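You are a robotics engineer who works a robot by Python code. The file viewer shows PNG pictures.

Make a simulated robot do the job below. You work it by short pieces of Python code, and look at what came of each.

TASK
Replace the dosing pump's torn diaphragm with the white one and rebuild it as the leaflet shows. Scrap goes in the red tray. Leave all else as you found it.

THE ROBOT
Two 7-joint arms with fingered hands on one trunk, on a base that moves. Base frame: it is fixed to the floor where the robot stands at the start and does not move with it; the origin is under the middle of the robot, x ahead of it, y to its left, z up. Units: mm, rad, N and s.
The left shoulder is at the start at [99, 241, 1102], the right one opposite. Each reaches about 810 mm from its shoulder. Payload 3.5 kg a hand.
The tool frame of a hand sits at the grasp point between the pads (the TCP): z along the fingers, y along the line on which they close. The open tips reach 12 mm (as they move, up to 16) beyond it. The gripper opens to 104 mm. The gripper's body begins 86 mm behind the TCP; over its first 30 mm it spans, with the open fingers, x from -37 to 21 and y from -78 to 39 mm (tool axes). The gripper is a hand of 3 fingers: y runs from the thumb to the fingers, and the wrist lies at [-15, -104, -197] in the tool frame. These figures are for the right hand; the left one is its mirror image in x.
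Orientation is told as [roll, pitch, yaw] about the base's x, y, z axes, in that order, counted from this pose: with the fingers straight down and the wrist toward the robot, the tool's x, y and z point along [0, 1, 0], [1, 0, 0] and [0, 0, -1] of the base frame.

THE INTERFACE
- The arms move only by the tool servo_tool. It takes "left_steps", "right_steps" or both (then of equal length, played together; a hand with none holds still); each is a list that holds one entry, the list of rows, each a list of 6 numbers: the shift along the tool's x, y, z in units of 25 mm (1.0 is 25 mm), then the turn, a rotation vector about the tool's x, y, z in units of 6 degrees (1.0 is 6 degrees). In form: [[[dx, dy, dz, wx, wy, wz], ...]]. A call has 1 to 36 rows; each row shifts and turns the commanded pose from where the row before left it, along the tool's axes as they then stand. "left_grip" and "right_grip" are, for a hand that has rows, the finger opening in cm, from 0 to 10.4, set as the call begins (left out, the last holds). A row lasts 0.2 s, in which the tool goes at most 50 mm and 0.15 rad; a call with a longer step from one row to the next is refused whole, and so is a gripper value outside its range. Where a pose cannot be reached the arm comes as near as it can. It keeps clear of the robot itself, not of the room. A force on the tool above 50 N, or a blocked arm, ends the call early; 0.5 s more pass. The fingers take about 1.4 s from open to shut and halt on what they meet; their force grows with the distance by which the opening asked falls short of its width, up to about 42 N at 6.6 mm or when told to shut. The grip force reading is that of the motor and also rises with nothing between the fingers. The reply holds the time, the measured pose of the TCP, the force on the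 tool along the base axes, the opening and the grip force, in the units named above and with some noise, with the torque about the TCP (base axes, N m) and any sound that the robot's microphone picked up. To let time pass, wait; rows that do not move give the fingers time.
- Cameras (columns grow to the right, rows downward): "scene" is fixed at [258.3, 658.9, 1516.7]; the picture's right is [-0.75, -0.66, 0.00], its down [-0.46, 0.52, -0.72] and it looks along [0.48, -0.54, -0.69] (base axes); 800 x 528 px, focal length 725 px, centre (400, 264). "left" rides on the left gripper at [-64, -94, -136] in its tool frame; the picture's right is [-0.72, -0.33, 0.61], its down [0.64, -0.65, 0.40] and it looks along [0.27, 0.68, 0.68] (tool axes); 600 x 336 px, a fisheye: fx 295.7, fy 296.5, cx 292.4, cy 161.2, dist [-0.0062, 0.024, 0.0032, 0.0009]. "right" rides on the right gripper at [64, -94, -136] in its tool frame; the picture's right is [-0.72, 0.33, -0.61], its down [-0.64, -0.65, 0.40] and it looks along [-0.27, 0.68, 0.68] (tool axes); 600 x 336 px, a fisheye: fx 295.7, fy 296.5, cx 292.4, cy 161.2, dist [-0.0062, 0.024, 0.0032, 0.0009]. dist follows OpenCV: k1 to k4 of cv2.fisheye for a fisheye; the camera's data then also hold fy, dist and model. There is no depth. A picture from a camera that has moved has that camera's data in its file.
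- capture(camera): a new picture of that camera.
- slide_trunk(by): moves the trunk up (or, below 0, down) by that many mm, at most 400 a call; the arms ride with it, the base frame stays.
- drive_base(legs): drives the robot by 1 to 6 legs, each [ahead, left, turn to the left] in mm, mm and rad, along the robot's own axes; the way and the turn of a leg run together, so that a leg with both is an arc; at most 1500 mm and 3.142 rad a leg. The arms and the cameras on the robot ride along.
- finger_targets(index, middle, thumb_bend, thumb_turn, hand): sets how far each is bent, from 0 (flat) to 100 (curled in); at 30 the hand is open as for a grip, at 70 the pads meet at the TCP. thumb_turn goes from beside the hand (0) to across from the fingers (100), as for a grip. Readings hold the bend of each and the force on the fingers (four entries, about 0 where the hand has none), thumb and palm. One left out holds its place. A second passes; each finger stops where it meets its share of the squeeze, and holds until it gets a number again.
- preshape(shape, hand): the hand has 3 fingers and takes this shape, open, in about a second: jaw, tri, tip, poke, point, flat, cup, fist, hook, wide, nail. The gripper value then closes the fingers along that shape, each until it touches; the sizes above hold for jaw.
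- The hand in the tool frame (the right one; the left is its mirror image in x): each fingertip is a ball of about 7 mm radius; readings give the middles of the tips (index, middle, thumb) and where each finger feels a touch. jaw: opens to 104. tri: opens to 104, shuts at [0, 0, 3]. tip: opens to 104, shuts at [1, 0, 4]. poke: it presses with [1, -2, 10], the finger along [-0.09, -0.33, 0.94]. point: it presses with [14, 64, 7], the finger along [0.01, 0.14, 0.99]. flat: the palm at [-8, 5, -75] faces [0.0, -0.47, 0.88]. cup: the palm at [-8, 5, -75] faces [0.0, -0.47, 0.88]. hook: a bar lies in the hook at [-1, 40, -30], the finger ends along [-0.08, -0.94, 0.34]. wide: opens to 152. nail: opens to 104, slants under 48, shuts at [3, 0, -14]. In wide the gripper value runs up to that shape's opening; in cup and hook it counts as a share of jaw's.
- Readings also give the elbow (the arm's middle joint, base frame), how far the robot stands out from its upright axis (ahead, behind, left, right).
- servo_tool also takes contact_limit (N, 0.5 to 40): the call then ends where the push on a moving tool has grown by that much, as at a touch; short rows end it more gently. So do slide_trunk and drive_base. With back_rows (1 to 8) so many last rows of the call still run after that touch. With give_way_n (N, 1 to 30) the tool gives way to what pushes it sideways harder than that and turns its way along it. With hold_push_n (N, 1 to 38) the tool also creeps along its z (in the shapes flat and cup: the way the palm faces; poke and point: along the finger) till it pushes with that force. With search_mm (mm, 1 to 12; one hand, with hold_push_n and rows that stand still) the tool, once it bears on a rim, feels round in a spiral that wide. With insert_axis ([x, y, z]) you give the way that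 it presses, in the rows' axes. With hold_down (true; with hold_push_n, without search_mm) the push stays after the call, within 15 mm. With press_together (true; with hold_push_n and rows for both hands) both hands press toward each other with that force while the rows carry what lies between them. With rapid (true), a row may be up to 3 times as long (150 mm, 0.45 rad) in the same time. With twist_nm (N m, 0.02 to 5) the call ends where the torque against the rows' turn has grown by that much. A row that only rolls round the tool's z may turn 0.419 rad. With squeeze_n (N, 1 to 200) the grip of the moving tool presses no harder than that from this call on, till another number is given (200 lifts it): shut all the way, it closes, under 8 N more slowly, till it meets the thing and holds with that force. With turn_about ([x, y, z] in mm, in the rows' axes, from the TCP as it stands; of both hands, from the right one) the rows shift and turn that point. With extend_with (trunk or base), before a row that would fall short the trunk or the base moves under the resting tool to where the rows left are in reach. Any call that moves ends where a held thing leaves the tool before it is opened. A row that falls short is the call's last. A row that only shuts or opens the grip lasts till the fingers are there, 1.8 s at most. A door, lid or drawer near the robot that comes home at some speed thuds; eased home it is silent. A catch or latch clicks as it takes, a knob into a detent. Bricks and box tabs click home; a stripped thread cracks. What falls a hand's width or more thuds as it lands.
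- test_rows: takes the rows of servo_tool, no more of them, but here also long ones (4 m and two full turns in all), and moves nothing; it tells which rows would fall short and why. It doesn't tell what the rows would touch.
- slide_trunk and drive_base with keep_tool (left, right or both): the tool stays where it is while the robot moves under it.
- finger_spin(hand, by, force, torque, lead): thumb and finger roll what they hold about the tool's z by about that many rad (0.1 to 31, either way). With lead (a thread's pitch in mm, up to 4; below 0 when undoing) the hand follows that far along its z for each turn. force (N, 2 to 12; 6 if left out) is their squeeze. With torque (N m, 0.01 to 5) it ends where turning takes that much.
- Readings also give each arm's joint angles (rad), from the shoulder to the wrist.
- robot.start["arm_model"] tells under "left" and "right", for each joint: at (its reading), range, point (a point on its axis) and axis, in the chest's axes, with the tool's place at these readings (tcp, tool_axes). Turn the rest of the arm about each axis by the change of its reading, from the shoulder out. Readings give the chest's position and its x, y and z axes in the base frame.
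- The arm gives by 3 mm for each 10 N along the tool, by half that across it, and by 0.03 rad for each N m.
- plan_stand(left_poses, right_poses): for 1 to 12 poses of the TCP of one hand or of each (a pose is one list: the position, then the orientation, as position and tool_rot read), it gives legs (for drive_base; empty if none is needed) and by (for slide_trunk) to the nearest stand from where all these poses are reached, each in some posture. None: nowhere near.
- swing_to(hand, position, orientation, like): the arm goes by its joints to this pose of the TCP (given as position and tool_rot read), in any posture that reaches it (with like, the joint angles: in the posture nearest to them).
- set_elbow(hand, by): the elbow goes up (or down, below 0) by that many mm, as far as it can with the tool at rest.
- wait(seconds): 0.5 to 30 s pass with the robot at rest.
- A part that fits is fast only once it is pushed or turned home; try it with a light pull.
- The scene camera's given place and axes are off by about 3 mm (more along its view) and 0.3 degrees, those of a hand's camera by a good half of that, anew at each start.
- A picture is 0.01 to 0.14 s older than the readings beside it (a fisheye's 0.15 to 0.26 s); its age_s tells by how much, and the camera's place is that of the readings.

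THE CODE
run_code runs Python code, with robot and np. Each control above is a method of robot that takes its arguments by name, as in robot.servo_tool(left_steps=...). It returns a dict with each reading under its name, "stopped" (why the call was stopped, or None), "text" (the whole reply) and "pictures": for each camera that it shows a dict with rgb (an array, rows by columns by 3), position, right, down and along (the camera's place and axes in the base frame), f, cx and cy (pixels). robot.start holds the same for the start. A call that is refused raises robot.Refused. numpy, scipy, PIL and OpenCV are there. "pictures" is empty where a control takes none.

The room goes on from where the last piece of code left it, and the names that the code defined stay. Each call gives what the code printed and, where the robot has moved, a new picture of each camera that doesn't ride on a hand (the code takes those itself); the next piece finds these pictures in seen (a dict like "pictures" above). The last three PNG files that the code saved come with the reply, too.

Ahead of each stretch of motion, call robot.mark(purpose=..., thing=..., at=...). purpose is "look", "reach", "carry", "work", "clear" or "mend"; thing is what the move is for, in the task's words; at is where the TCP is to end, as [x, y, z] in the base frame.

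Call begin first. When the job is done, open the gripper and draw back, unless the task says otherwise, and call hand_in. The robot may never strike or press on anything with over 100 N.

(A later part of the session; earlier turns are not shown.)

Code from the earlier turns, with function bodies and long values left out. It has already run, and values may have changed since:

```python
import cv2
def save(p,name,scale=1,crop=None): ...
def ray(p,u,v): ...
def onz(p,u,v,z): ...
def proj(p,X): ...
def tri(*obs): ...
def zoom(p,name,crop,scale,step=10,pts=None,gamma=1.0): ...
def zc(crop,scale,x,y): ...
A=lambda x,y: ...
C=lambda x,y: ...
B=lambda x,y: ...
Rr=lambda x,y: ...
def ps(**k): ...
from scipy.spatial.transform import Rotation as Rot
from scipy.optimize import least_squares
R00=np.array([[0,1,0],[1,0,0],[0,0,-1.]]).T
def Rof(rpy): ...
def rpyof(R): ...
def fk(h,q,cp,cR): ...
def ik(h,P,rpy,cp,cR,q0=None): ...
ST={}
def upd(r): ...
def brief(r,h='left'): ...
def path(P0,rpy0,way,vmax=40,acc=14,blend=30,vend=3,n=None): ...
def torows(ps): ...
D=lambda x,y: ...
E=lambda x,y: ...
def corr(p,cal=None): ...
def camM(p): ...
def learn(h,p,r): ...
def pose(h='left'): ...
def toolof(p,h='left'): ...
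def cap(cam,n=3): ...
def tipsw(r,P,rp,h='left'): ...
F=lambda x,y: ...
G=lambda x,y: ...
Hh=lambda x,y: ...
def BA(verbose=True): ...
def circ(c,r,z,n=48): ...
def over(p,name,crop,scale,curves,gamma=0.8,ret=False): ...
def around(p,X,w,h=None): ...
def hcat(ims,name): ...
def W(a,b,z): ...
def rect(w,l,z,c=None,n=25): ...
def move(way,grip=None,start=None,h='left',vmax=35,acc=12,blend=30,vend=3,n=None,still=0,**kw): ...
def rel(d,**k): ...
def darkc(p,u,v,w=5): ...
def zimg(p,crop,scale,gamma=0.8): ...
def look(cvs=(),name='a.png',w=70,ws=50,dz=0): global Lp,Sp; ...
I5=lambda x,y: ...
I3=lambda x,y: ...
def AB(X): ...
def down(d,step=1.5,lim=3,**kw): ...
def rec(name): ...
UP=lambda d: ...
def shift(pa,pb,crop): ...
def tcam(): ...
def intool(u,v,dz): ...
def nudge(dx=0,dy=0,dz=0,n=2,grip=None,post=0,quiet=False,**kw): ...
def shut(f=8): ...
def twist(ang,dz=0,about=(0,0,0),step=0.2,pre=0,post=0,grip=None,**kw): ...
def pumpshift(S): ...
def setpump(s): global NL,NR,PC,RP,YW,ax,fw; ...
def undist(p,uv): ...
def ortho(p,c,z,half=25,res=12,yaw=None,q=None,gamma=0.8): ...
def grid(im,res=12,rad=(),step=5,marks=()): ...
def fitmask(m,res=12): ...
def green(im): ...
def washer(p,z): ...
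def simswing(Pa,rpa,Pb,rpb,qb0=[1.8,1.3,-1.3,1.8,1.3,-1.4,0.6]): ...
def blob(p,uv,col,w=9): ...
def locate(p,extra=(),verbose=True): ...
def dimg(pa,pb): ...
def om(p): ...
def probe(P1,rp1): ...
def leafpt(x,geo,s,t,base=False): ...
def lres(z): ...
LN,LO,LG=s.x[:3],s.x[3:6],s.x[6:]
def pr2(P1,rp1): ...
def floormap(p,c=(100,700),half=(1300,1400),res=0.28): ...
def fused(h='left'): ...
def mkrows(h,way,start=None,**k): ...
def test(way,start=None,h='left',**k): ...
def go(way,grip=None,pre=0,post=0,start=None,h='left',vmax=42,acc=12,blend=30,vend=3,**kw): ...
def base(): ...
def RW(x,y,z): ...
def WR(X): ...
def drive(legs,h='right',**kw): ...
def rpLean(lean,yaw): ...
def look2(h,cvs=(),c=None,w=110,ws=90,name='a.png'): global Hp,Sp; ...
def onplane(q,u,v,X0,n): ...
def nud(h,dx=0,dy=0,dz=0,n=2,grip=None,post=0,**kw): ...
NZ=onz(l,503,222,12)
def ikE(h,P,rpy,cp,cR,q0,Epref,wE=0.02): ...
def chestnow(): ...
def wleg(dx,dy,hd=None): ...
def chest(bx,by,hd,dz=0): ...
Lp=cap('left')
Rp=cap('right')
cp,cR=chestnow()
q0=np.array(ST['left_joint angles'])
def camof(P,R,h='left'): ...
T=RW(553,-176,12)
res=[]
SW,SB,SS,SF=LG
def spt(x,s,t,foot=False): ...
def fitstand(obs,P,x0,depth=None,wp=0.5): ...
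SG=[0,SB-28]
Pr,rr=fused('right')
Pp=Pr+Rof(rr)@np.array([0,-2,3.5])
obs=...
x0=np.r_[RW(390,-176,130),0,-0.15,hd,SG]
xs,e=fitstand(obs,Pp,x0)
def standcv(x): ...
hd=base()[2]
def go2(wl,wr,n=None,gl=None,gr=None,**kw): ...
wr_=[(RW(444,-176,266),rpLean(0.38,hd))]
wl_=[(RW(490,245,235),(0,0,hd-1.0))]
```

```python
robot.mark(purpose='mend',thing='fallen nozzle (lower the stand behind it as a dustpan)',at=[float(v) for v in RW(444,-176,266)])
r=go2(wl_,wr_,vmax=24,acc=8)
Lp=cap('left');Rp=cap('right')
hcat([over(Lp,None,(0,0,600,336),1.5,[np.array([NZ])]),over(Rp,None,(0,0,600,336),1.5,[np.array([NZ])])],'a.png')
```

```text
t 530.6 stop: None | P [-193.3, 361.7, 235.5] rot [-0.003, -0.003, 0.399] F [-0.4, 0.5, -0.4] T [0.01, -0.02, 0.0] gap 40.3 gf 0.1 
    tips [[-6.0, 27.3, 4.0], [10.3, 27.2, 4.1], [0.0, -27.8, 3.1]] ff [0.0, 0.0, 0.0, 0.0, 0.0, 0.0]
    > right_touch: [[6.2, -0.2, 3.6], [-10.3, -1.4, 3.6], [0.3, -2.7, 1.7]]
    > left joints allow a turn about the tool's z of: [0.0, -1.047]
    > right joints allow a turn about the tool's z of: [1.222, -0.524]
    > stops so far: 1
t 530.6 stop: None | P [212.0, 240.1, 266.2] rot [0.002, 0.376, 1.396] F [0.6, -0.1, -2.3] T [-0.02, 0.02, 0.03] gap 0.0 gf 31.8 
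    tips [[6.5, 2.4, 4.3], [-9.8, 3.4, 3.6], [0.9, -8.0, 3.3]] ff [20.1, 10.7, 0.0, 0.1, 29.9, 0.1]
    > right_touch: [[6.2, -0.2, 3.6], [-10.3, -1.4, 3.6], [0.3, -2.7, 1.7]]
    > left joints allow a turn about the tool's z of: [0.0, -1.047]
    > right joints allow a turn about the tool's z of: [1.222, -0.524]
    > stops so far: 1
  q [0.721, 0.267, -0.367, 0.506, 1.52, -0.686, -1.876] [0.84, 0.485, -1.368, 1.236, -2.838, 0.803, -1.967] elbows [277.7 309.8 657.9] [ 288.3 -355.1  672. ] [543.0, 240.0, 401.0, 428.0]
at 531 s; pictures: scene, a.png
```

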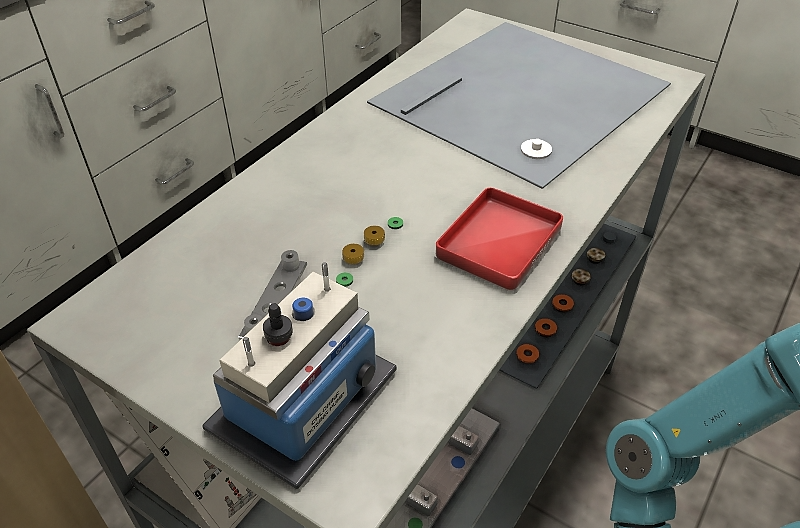

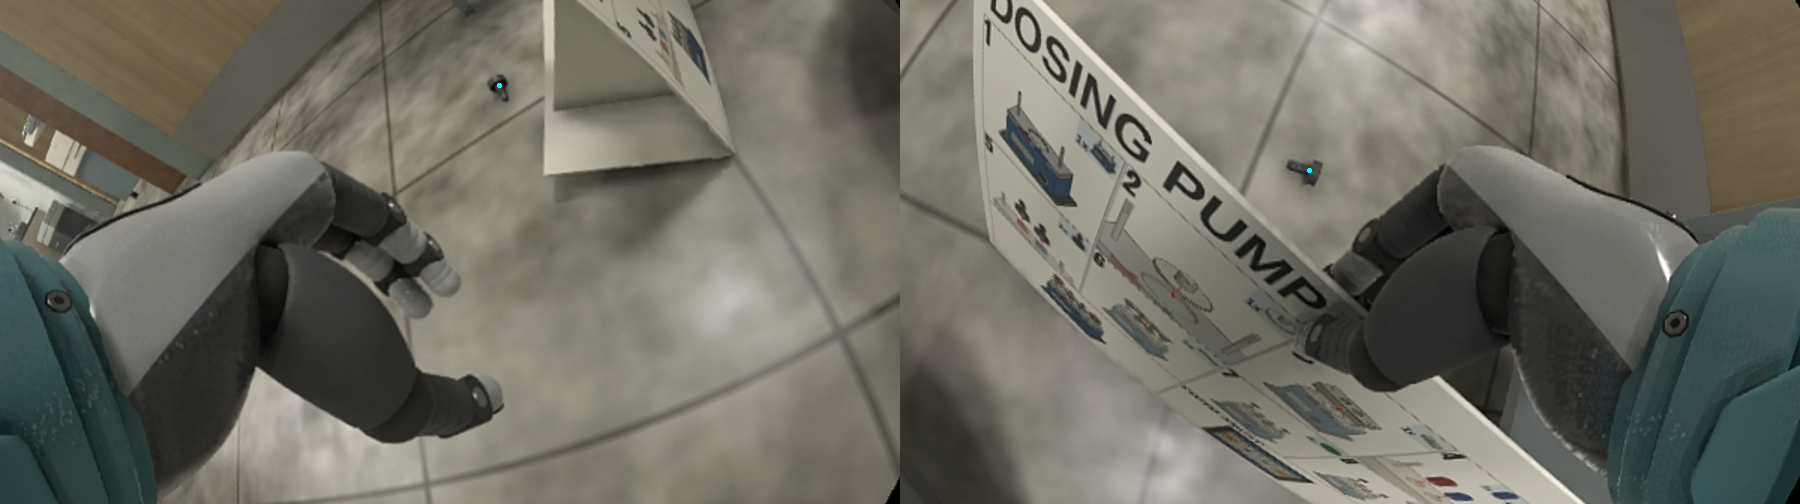

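```python
def corner(p,uv,w=6):
    g=cv2.cvtColor(p['rgb'],cv2.COLOR_RGB2GRAY)
    return np.array(uv,float)
Pr,rr=fused('right');Pp=Pr+Rof(rr)@np.array([0,-2,3.5])
SG=[-4,270]
obs=[(Lp,np.array([733,155])/1.5,(SW/2,0,False)),(Lp,np.array([545,175])/1.5,(SW/2,SF,True)),(Rp,np.array([91,243])/1.5,(SW/2,0,False))]
xs,e=fitstand(obs,Pp,np.r_[RW(350,-176,10),0,-0.15,hd,SG]);print(xs.round(3),e.round(1),WR(xs[:3]),xs[5]-hd)
print([WR(spt(xs,*a)) for a in [(SW/2,0),(-SW/2,0),(SW/2,SF,1),(-SW/2,SF,1)]],WR(NZ),WR(Pr))
hcat([over(Lp,None,(300,0,540,150),4,standcv(xs)),over(Rp,None,(220,70,320,160),6.5,[])],'a.png')
```

```text
[197.17 153.8    1.95  -0.01  -0.2    1.37  -0.43 274.65] [ 0.4 -0.8  0.6  0.4  0.6 -1.1  0.  -0.4  0.   0.4  0.5] [ 356.2 -177.     2. ] -0.018649703833992337
[array([360.7,  32. ,  -0.8]), array([ 351.8, -385.9,    4.7]), array([546.8,  28.5,  36.3]), array([ 537.9, -389.4,   41.8])] [ 626.9 -165.    12. ] [ 444.  -175.6  266. ]
at 531 s; pictures: a.png
```

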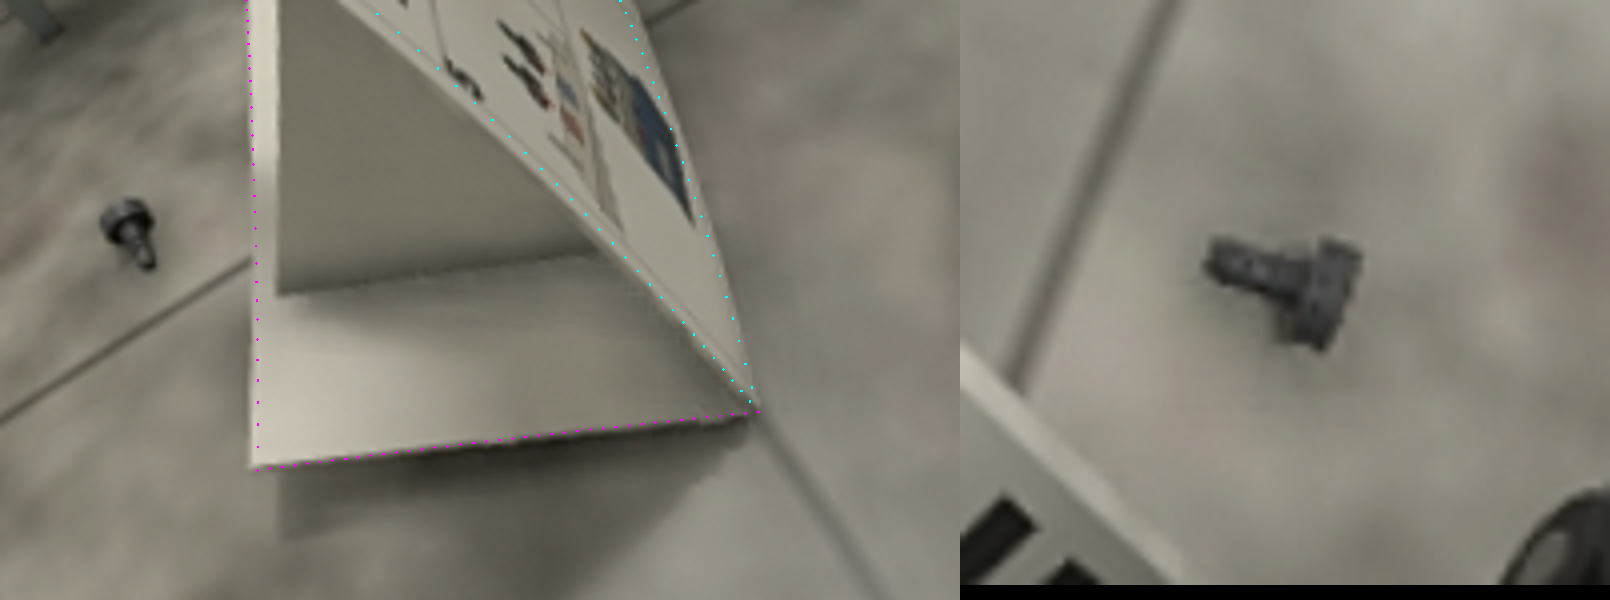

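```python
def arcway(Vx,t0,t1,lean0,lean1,n=4,y=-176,L=274.6):
    hd=base()[2];w=[]
    for k in range(1,n+1):
        t=t0+(t1-t0)*k/n;ln=lean0+(lean1-lean0)*k/n;rp=rpLean(ln,hd)
        w.append((RW(Vx+L*np.cos(SS+t),y,2+L*np.sin(SS+t))-Rof(rp)@np.array([0,-2,3.5]),rp))
    return w
robot.mark(purpose='mend',thing='fallen nozzle (set the stand flat behind it)',at=[float(v) for v in RW(485,-176,248)])
r=go(arcway(356,0.2,0.03,0.376,0.40),h='right',vmax=8,acc=4,blend=5,post=2,contact_limit=8)
def lookfloor(w=(300,0,540,150)):
    global Lp,Rp
    Lp=cap('left');Rp=cap('right')
    hcat([over(Lp,None,w,4,[]),over(Rp,None,(150,40,350,190),4,[])],'a.png')
lookfloor()
```

```text
t 533.0 stop: None | P [218.9, 281.6, 250.7] rot [-0.007, 0.404, 1.385] F [1.6, -0.2, -0.2] T [0.02, 0.03, 0.03] gap 0.0 gf 32.0 
    tips [[6.5, 2.4, 4.3], [-8.6, 3.9, 3.8], [0.8, -9.1, 2.3]] ff [20.4, 10.5, 0.0, 0.0, 29.9, 0.0]
    > left_mean force: [0.41, 0.34, -0.13]
    > right_mean force: [1.18, 0.82, -0.17]
    > right_touch: [[6.1, -0.4, 2.9], [-8.9, -0.4, 3.9], [-0.5, -3.3, 2.8]]
    > right joints allow a turn about the tool's z of: [0.873, -0.349]
    > stops so far: 1
    rows 7 camP [217.1 281.8 250.6] [-0.0033, 0.4057, 1.3852] q [0.935, 0.347, -1.382, 0.929, -2.651, 0.702, -2.142] elbow [329.2, 91.0, 671.6]
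at 533 s; pictures: scene, a.png
```

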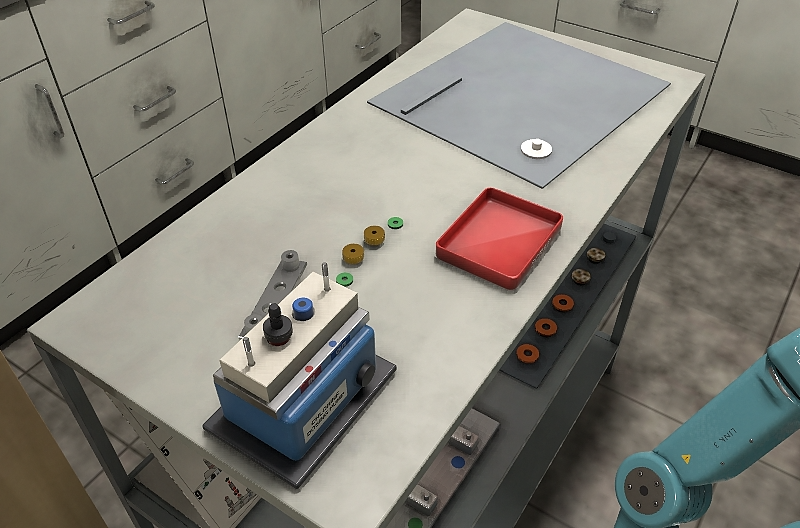

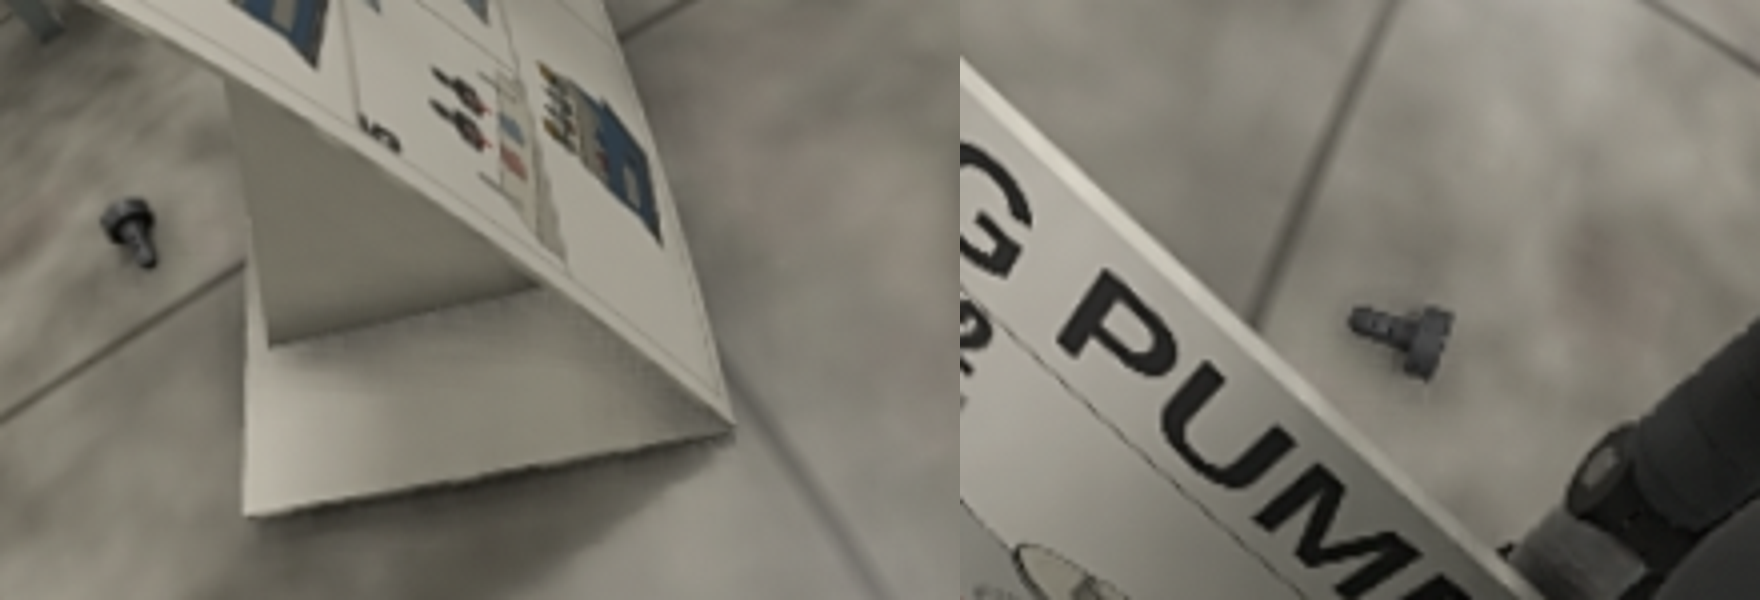

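```python
Pr,rr=fused('right');Pp=Pr+Rof(rr)@np.array([0,-2,3.5]);SG=[0,274.6]
obs=[(Lp,np.array([483.6,106]),(SW/2,0,False)),(Lp,np.array([361.2,128.6]),(SW/2,SF,True))]
def fit2(obs,Pp,x0):
    def f(x):
        e=[]
        for p,uv,(s,t,ft) in obs: e+=list(proj(corr(p) ,spt(x,s,t,ft))[0]-uv)
        e+=list(0.5*(spt(x,x[6],x[7])-Pp));e+=[0.1*(x[6]-SG[0]),0.1*(x[7]-SG[1]),x[2]-2.5,200*x[3]]
        return np.array(e)
    s=least_squares(f,x0);return s.x,s.fun
xs,e=fit2(obs,Pp,np.r_[RW(350,-176,2),0,-0.03,hd,SG]);print(xs.round(3).tolist(),e.round(1),WR(xs[:3]),xs[5]-hd)
print([WR(spt(xs,*a)) for a in [(SW/2,0),(-SW/2,0),(SW/2,SF,1),(-SW/2,SF,1)]],WR(NZ),WR(Pr))
print(WR(onz(corr(Rp),150+(1432-960)/4,40+343/4,13)),WR(onz(corr(Lp),300+127/4,218/4,13)))
hcat([over(Lp,None,(340,60,500,150),6,standcv(xs)),over(Rp,None,(0,0,600,336),1.5,standcv(xs))],'a.png')
```

```text
[193.674, 166.149, 2.566, 0.001, -0.072, 1.377, -1.415, 271.331] [-0.7 -0.1  0.6  0.3 -0.1 -0.3  0.2 -0.1 -0.3  0.1  0.2] [ 367.7 -171.2    2.6] -0.015526430649648981
[array([371. ,  37.8,   2.8]), array([ 364.5, -380.2,    2.4]), array([560.3,  34.8,  16.4]), array([ 553.8, -383.2,   16. ])] [ 626.9 -164.9   12. ] [ 485.8 -174.7  250.7]
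[ 629.2 -170.8   13. ] [ 629.  -171.5   13. ]
at 533 s; pictures: a.png
```

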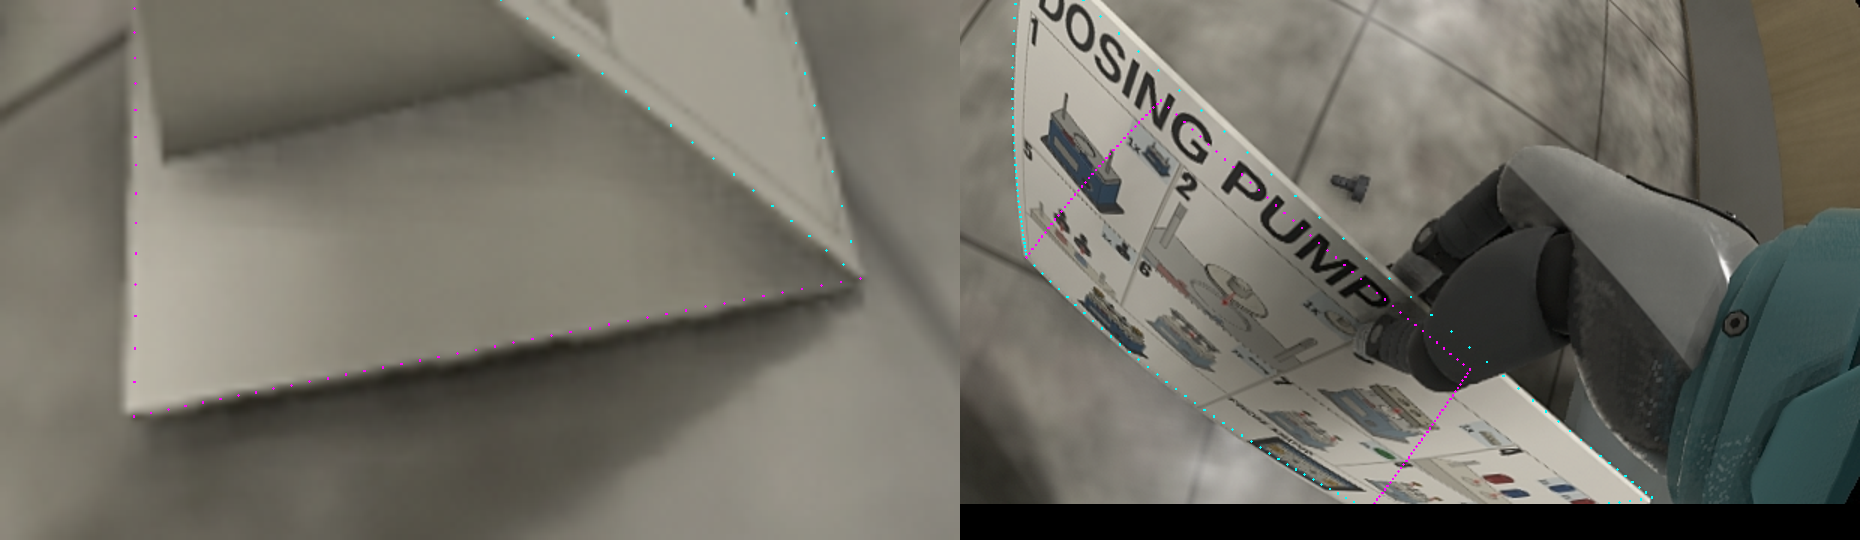

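```python
Pr,rr=fused('right');pr=WR(Pr)
r=go([(RW(pr[0]+19,pr[1],pr[2]-11),rpLean(0.40,hd))],h='right',vmax=3,acc=3,vend=2,post=3,contact_limit=3)
print(WR(fused('right')[0]))
lookfloor()
```

```text
t 534.4 stop: stopped in row 5 (right hand): the force on the tool changed by as much as was asked; the commanded pose now lies on the row's line, as far along as the tool got | P [221.6, 287.8, 246.8] rot [-0.001, 0.401, 1.39] F [0.0, 1.2, 1.2] T [0.0, 0.03, 0.01] gap 0.0 gf 32.6 
    tips [[6.5, 2.4, 4.3], [-8.6, 3.9, 3.8], [0.8, -9.1, 2.3]] ff [20.6, 10.5, 0.0, 0.0, 30.3, 0.0]
    > right_touch: [[6.3, -0.3, 2.8], [-8.8, -0.3, 4.1], [0.4, -2.9, 3.9]]
    > right joints allow a turn about the tool's z of: [0.698, -0.349]
    > stops so far: 1
    > stopped in row 5 (right hand): the force on the tool changed by as much as was asked; the commanded pose now lies on the row's line, as far along as the tool got
    rows 8 camP [220.5 288.7 246.5] [-0.0015, 0.4023, 1.3913] q [0.948, 0.319, -1.386, 0.866, -2.62, 0.668, -2.176] elbow [319.1, 95.2, 674.7]
[ 492.8 -176.7  246.7]
at 534 s; pictures: scene, a.png
```

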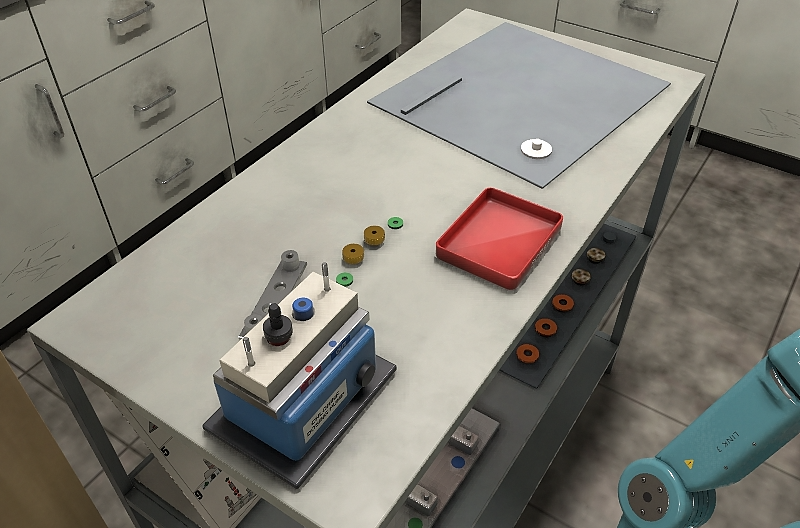

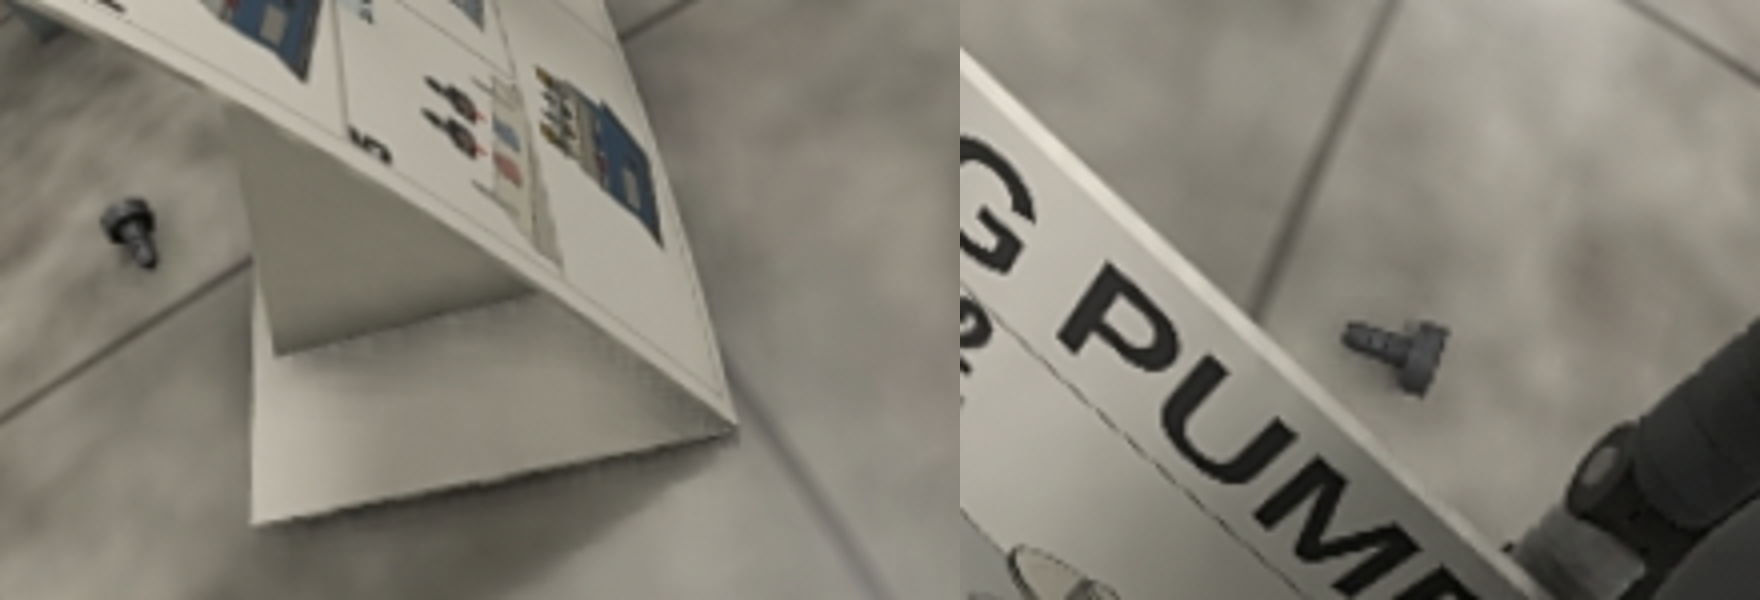

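```python
def edgefit(p,a,b,n=25,w=3.0,sign=1):
    g=cv2.GaussianBlur(cv2.cvtColor(p['rgb'],cv2.COLOR_RGB2GRAY).astype(np.float32),(0,0),0.6)
    from scipy.ndimage import map_coordinates
    a=np.array(a,float);b=np.array(b,float);d=(b-a)/np.linalg.norm(b-a);nn=np.array([-d[1],d[0]]);out=[]
    for t in np.linspace(0,1,n):
        c=a+t*(b-a);s=np.linspace(-w,w,61);pts=c+s[:,None]*nn
        v=map_coordinates(g,[pts[:,1],pts[:,0]],order=3);gr=sign*np.gradient(v);out.append(pts[np.argmax(gr) if sign else np.argmax(abs(np.gradient(v)))])
    return np.array(out)
def floorline(p,uv,z=3):
    X=np.array([WR(onz(corr(p),u,v,z)) for u,v in uv])[:,:2];c=X.mean(0);U,S,Vt=np.linalg.svd(X-c);return c,Vt[0],S[1]/np.sqrt(len(X))
def footstate(p,lipc,vc,lipfar):
    lipc=np.array(lipc,float);vc=np.array(vc,float);lipfar=np.array(lipfar,float)
    e1=edgefit(p,lipc+0.05*(vc-lipc),lipc+0.9*(vc-lipc),sign=-1);e2=edgefit(p,lipc+0.05*(lipfar-lipc),lipfar,sign=1)
    c1,d1,r1=floorline(p,e1);c2,d2,r2=floorline(p,e2)
    t=np.linalg.solve(np.array([d1,-d2]).T,c2-c1);X=c1+t[0]*d1
    print('side dir',np.arctan(d1[1]/d1[0]).round(4),'lip dir',(-np.arctan(d2[0]/d2[1])).round(4),'corner',X.round(1),'V',WR(onz(corr(p),*vc,3)),'res',round(r1,2),round(r2,2));return X
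footstate(Lp,(362.6,130.5),(484,105.8),(362.6,85))
```

```text
side dir -0.0552 lip dir -0.0202 corner [566.2  29.6] V [369.4  38.    3. ] res 0.39 0.33
at 534 s; pictures: none, as the robot has not moved
```

```python
Pr,rr=fused('right');pr=WR(Pr)
robot.mark(purpose='mend',thing='fallen nozzle (sweep it toward the door with the stand)',at=[float(v) for v in RW(650,-170,244)])
r=go([(RW(pr[0]+7,pr[1],pr[2]-2.8),rpLean(0.40,hd))],h='right',vmax=4,acc=3,vend=3)
r=drive([[140,8,0]],contact_limit=8)
print(WR(fused('right')[0]))
lookfloor()
```

```text
t 535.3 stop: None | P [220.8, 295.7, 243.6] rot [-0.002, 0.406, 1.39] F [-0.2, 0.7, -0.3] T [-0.02, 0.01, -0.04] gap 0.0 gf 32.0 
    tips [[6.5, 2.4, 4.3], [-8.6, 3.9, 3.8], [0.8, -9.1, 2.3]] ff [20.5, 10.4, 0.1, 0.0, 30.2, 0.1]
    > right_touch: [[6.0, 0.1, 2.5], [-8.8, -0.1, 4.0], [0.2, -3.1, 3.1]]
    > right joints allow a turn about the tool's z of: [0.698, -0.175]
    > stops so far: 1
    rows 2 camP [221.2 294.1 243.3] [-0.0025, 0.4039, 1.3896] q [0.962, 0.286, -1.388, 0.796, -2.587, 0.642, -2.215] elbow [307.4, 99.6, 672.2]
t 538.6 stop: None | P [239.2, 431.1, 244.1] rot [-0.003, 0.401, 1.389] F [-0.2, -0.1, -2.5] T [0.04, -0.01, 0.04] gap 0.0 gf 31.9 
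    tips [[6.5, 2.4, 4.3], [-10.6, 4.2, 3.6], [0.8, -9.1, 2.3]] ff [19.6, 10.4, 0.0, 0.0, 29.2, 0.0]
    > right_touch: [[5.9, 0.0, 3.7], [-9.9, -0.1, 4.1], [0.9, -2.7, 3.0]]
    > stops so far: 1
    base [-22.7, -27.6, 1.391] stands out [571.0, 240.0, 401.0, 368.0]
[ 498.2 -174.6  243. ]
at 539 s; pictures: scene, a.png
```

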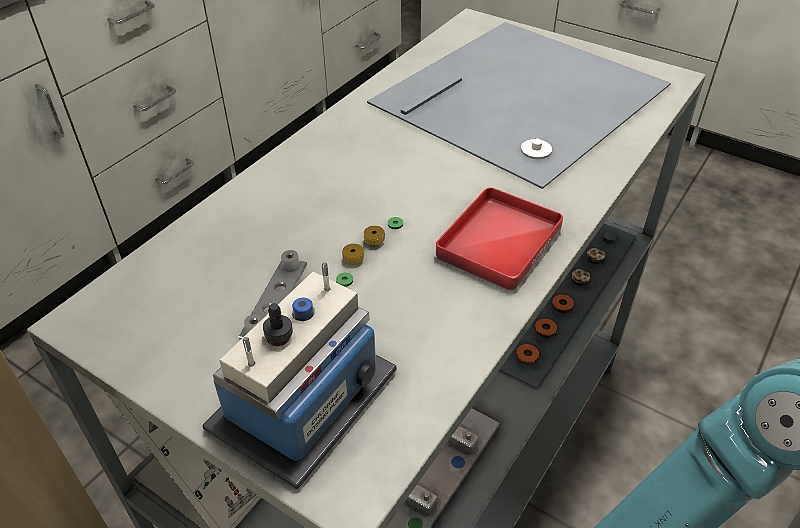

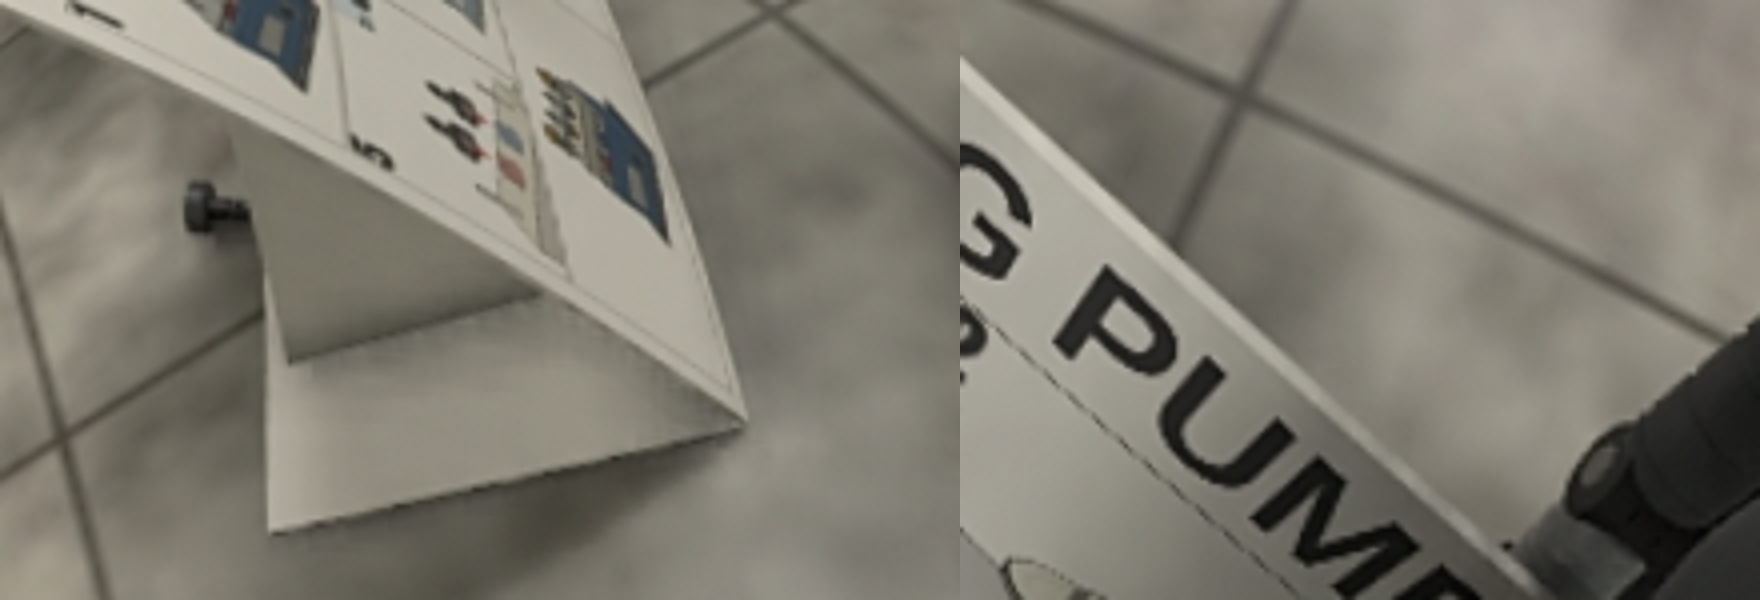

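```python
footstate(Lp,(367.3,132.6),(486.4,105),(366,80))
print('cap',WR(onz(corr(Lp),349.3,51.3,13)),'barb',WR(onz(corr(Lp),361,52,6)))
Pr,rr=fused('right');print(WR(Pr))
over(Lp,'a.png',(330,30,390,80),14,[np.linspace(RW(556,30,3),RW(550,-380,3),80)])
```

```text
side dir -0.0247 lip dir -0.017 corner [558.4  35. ] V [364.7  37.7   3. ] res 0.24 0.44
cap [ 585.9 -159.5   13. ] barb [ 563.2 -152.8    6. ]
[ 498.2 -174.6  243. ]
at 539 s; pictures: a.png
```

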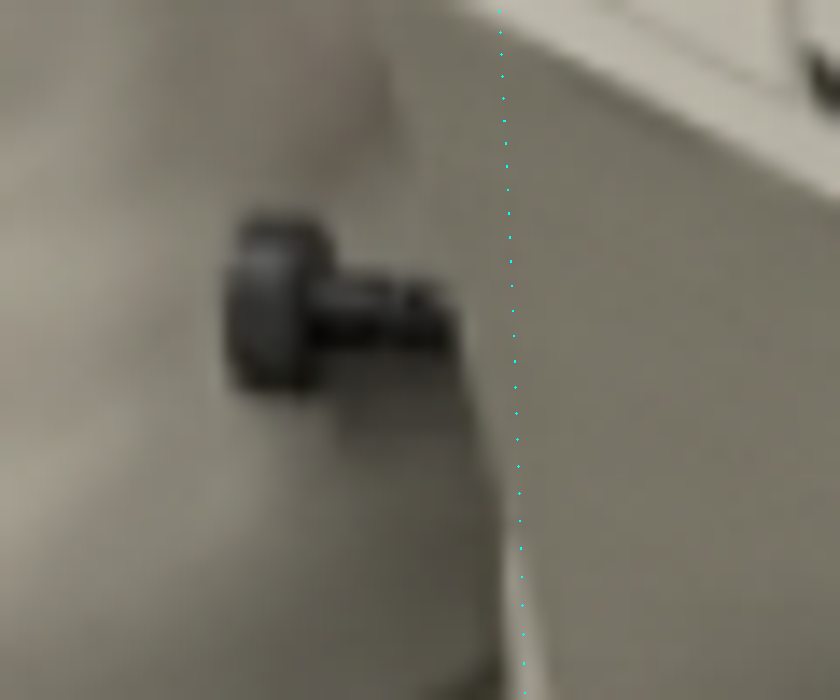

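```python
robot.mark(purpose='mend',thing='fallen nozzle (sweep it toward the door with the stand)',at=[float(v) for v in RW(745,-165,244)])
r=drive([[245,10,0]],contact_limit=8)
print(WR(fused('right')[0]))
lookfloor()
```

```text
t 544.0 stop: None | P [271.1, 673.0, 243.4] rot [-0.003, 0.401, 1.389] F [-0.1, -0.5, -2.0] T [0.05, 0.05, 0.03] gap 0.0 gf 31.6 
    tips [[6.5, 2.4, 4.3], [-12.2, 4.1, 4.0], [0.8, -9.1, 2.3]] ff [19.7, 11.7, 0.0, 0.0, 30.5, 0.0]
    > right_touch: [[6.2, -0.3, 3.0], [-11.8, 0.0, 3.7], [1.4, -3.2, 3.1]]
    > stops so far: 1
    base [9.4, 213.7, 1.394] stands out [571.0, 240.0, 401.0, 368.0]
[ 497.6 -177.3  243.1]
at 544 s; pictures: scene, a.png
```

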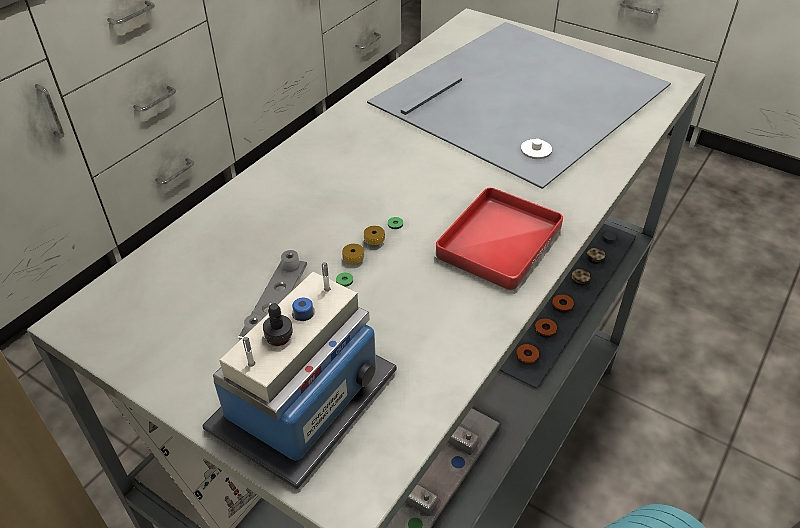

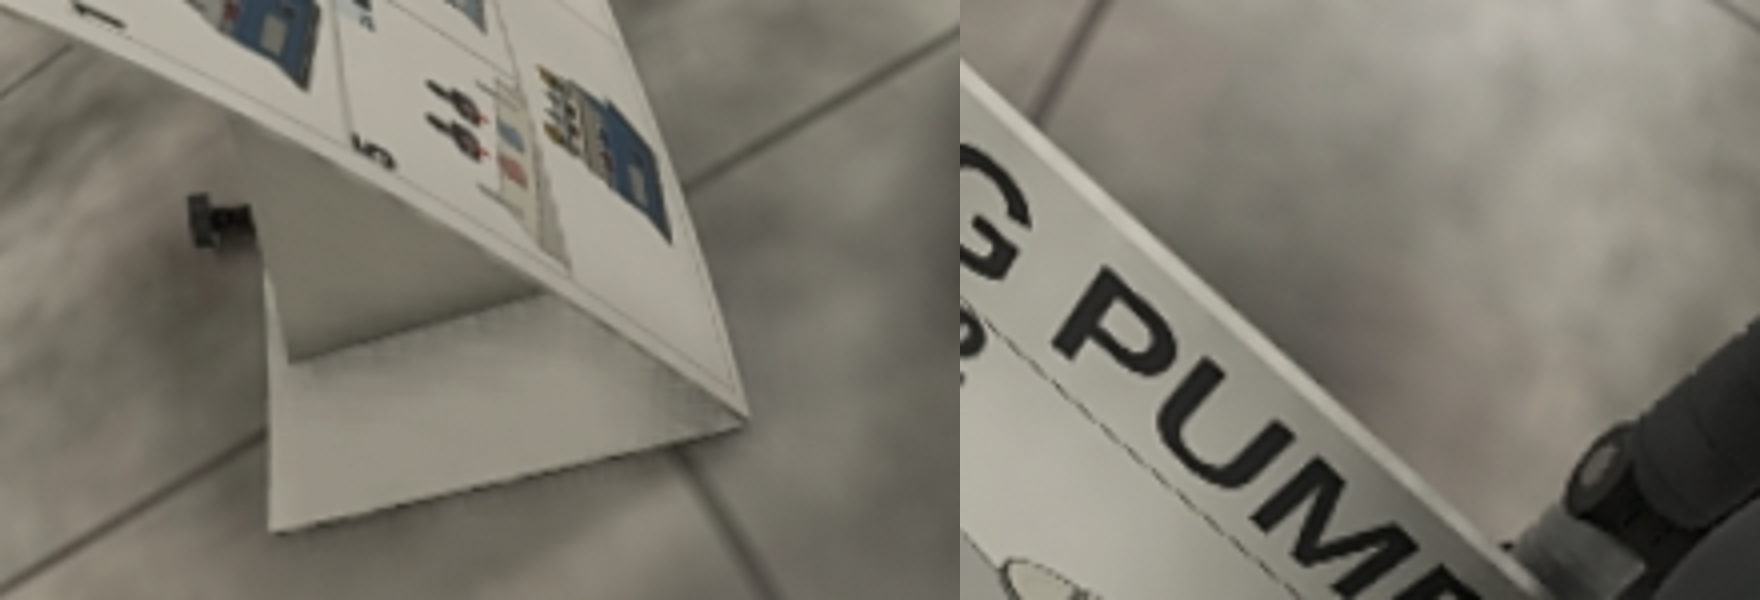

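```python
print('cap',WR(onz(corr(Lp),350.5,55,13)))
b0=base().copy()
def arcleg(th,s,piv=(565,-150)): return [s+piv[1]*th,-piv[0]*th,th]
robot.mark(purpose='mend',thing='fallen nozzle (sweep it toward the door with the stand)',at=[780,880,244])
lg=arcleg(-0.41,30);print(lg)
r=drive([lg],contact_limit=8)
b1=base();d=b1[:2]-b0[:2];c,s=np.cos(b0[2]),np.sin(b0[2]);print('moved',c*d[0]+s*d[1],-s*d[0]+c*d[1],b1[2]-b0[2])
print(WR(fused('right')[0]))
lookfloor()
```

```text
cap [ 582.9 -150.3   13. ]
[91.5, 231.64999999999998, -0.41]
t 549.4 stop: None | P [250.0, 703.5, 243.7] rot [-0.002, 0.402, 0.988] F [0.2, -0.4, -2.1] T [0.03, 0.02, 0.05] gap 0.0 gf 32.3 
    tips [[6.5, 2.4, 4.3], [-9.8, 3.7, 4.2], [0.8, -9.1, 2.3]] ff [18.7, 13.6, 0.0, 0.0, 31.4, 0.0]
    > right_touch: [[6.3, -0.7, 2.5], [-9.6, -0.2, 4.3], [0.1, -3.5, 2.6]]
    > stops so far: 1
    base [-168.3, 384.7, 0.987] stands out [571.0, 240.0, 401.0, 368.0]
moved 137.08118754445107 205.0049707236462 -0.4069999999999999
[ 497.1 -173.1  242.9]
at 549 s; pictures: scene, a.png
```

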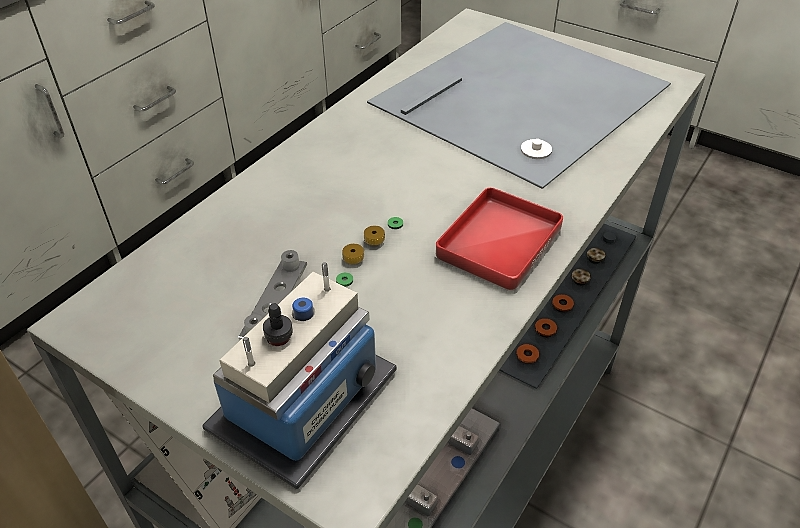

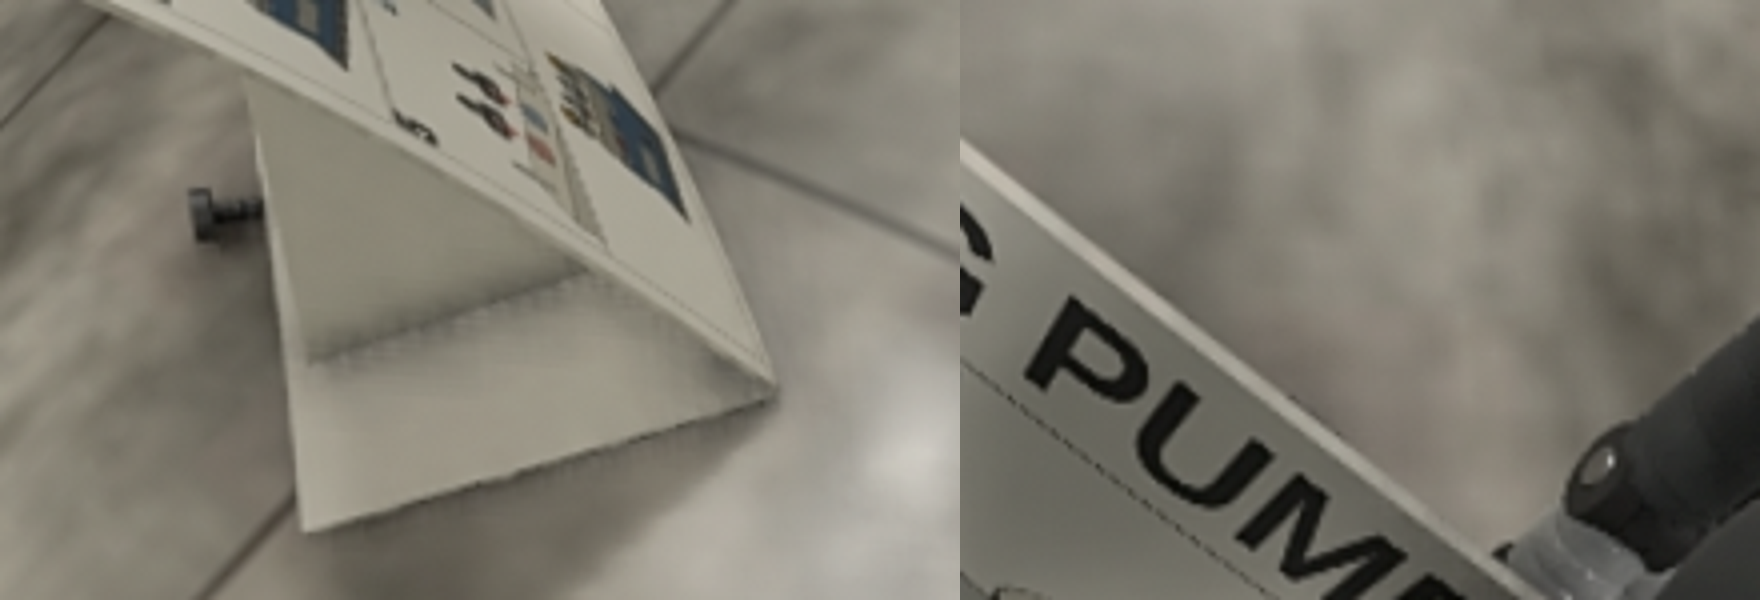

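```python
footstate(Lp,(375.3,132.6),(494.0,97.5),(368,70))
print('cap',WR(onz(corr(Lp),350.5,53.3,13)))
hcat([over(Lp,None,(0,0,600,336),1.5,[]),over(Rp,None,(0,0,600,336),1.5,[])],'a.png')
```

```text
side dir 0.051 lip dir 0.0619 corner [543.4  38.8] V [351.   27.5   3. ] res 0.31 0.36
cap [ 584.4 -153.6   13. ]
at 549 s; pictures: a.png
```

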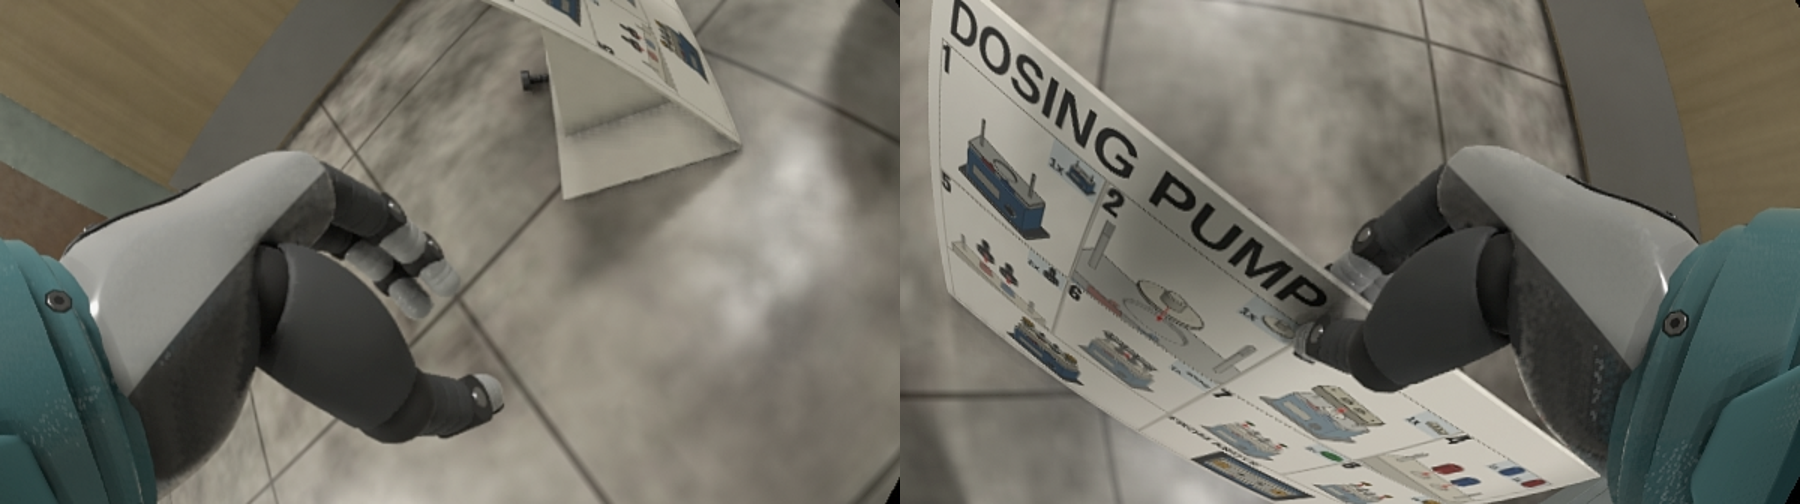

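```python
r=drive([arcleg(0.16-base()[2],65)],contact_limit=8)
print(WR(fused('right')[0]))
Lp=cap('left');Rp=cap('right')
hcat([over(Lp,None,(0,0,600,336),1.5,[]),over(Rp,None,(0,0,600,336),1.5,[])],'a.png')
```

```text
t 559.7 stop: None | P [257.3, 772.7, 242.1] rot [-0.001, 0.403, 0.174] F [-1.1, -0.4, -1.9] T [0.06, 0.02, 0.07] gap 0.0 gf 31.5 
    tips [[6.5, 2.4, 4.3], [-9.8, 3.7, 4.2], [0.8, -9.1, 2.3]] ff [18.9, 14.0, 0.0, 0.0, 32.0, 0.1]
    > right_touch: [[6.4, -1.1, 3.3], [-10.7, 0.4, 3.6], [0.9, -3.3, 2.9]]
    > stops so far: 1
    base [-268.0, 858.8, 0.175] stands out [571.0, 240.0, 401.0, 368.0]
[ 501.6 -176.   241.8]
at 560 s; pictures: scene, a.png
```

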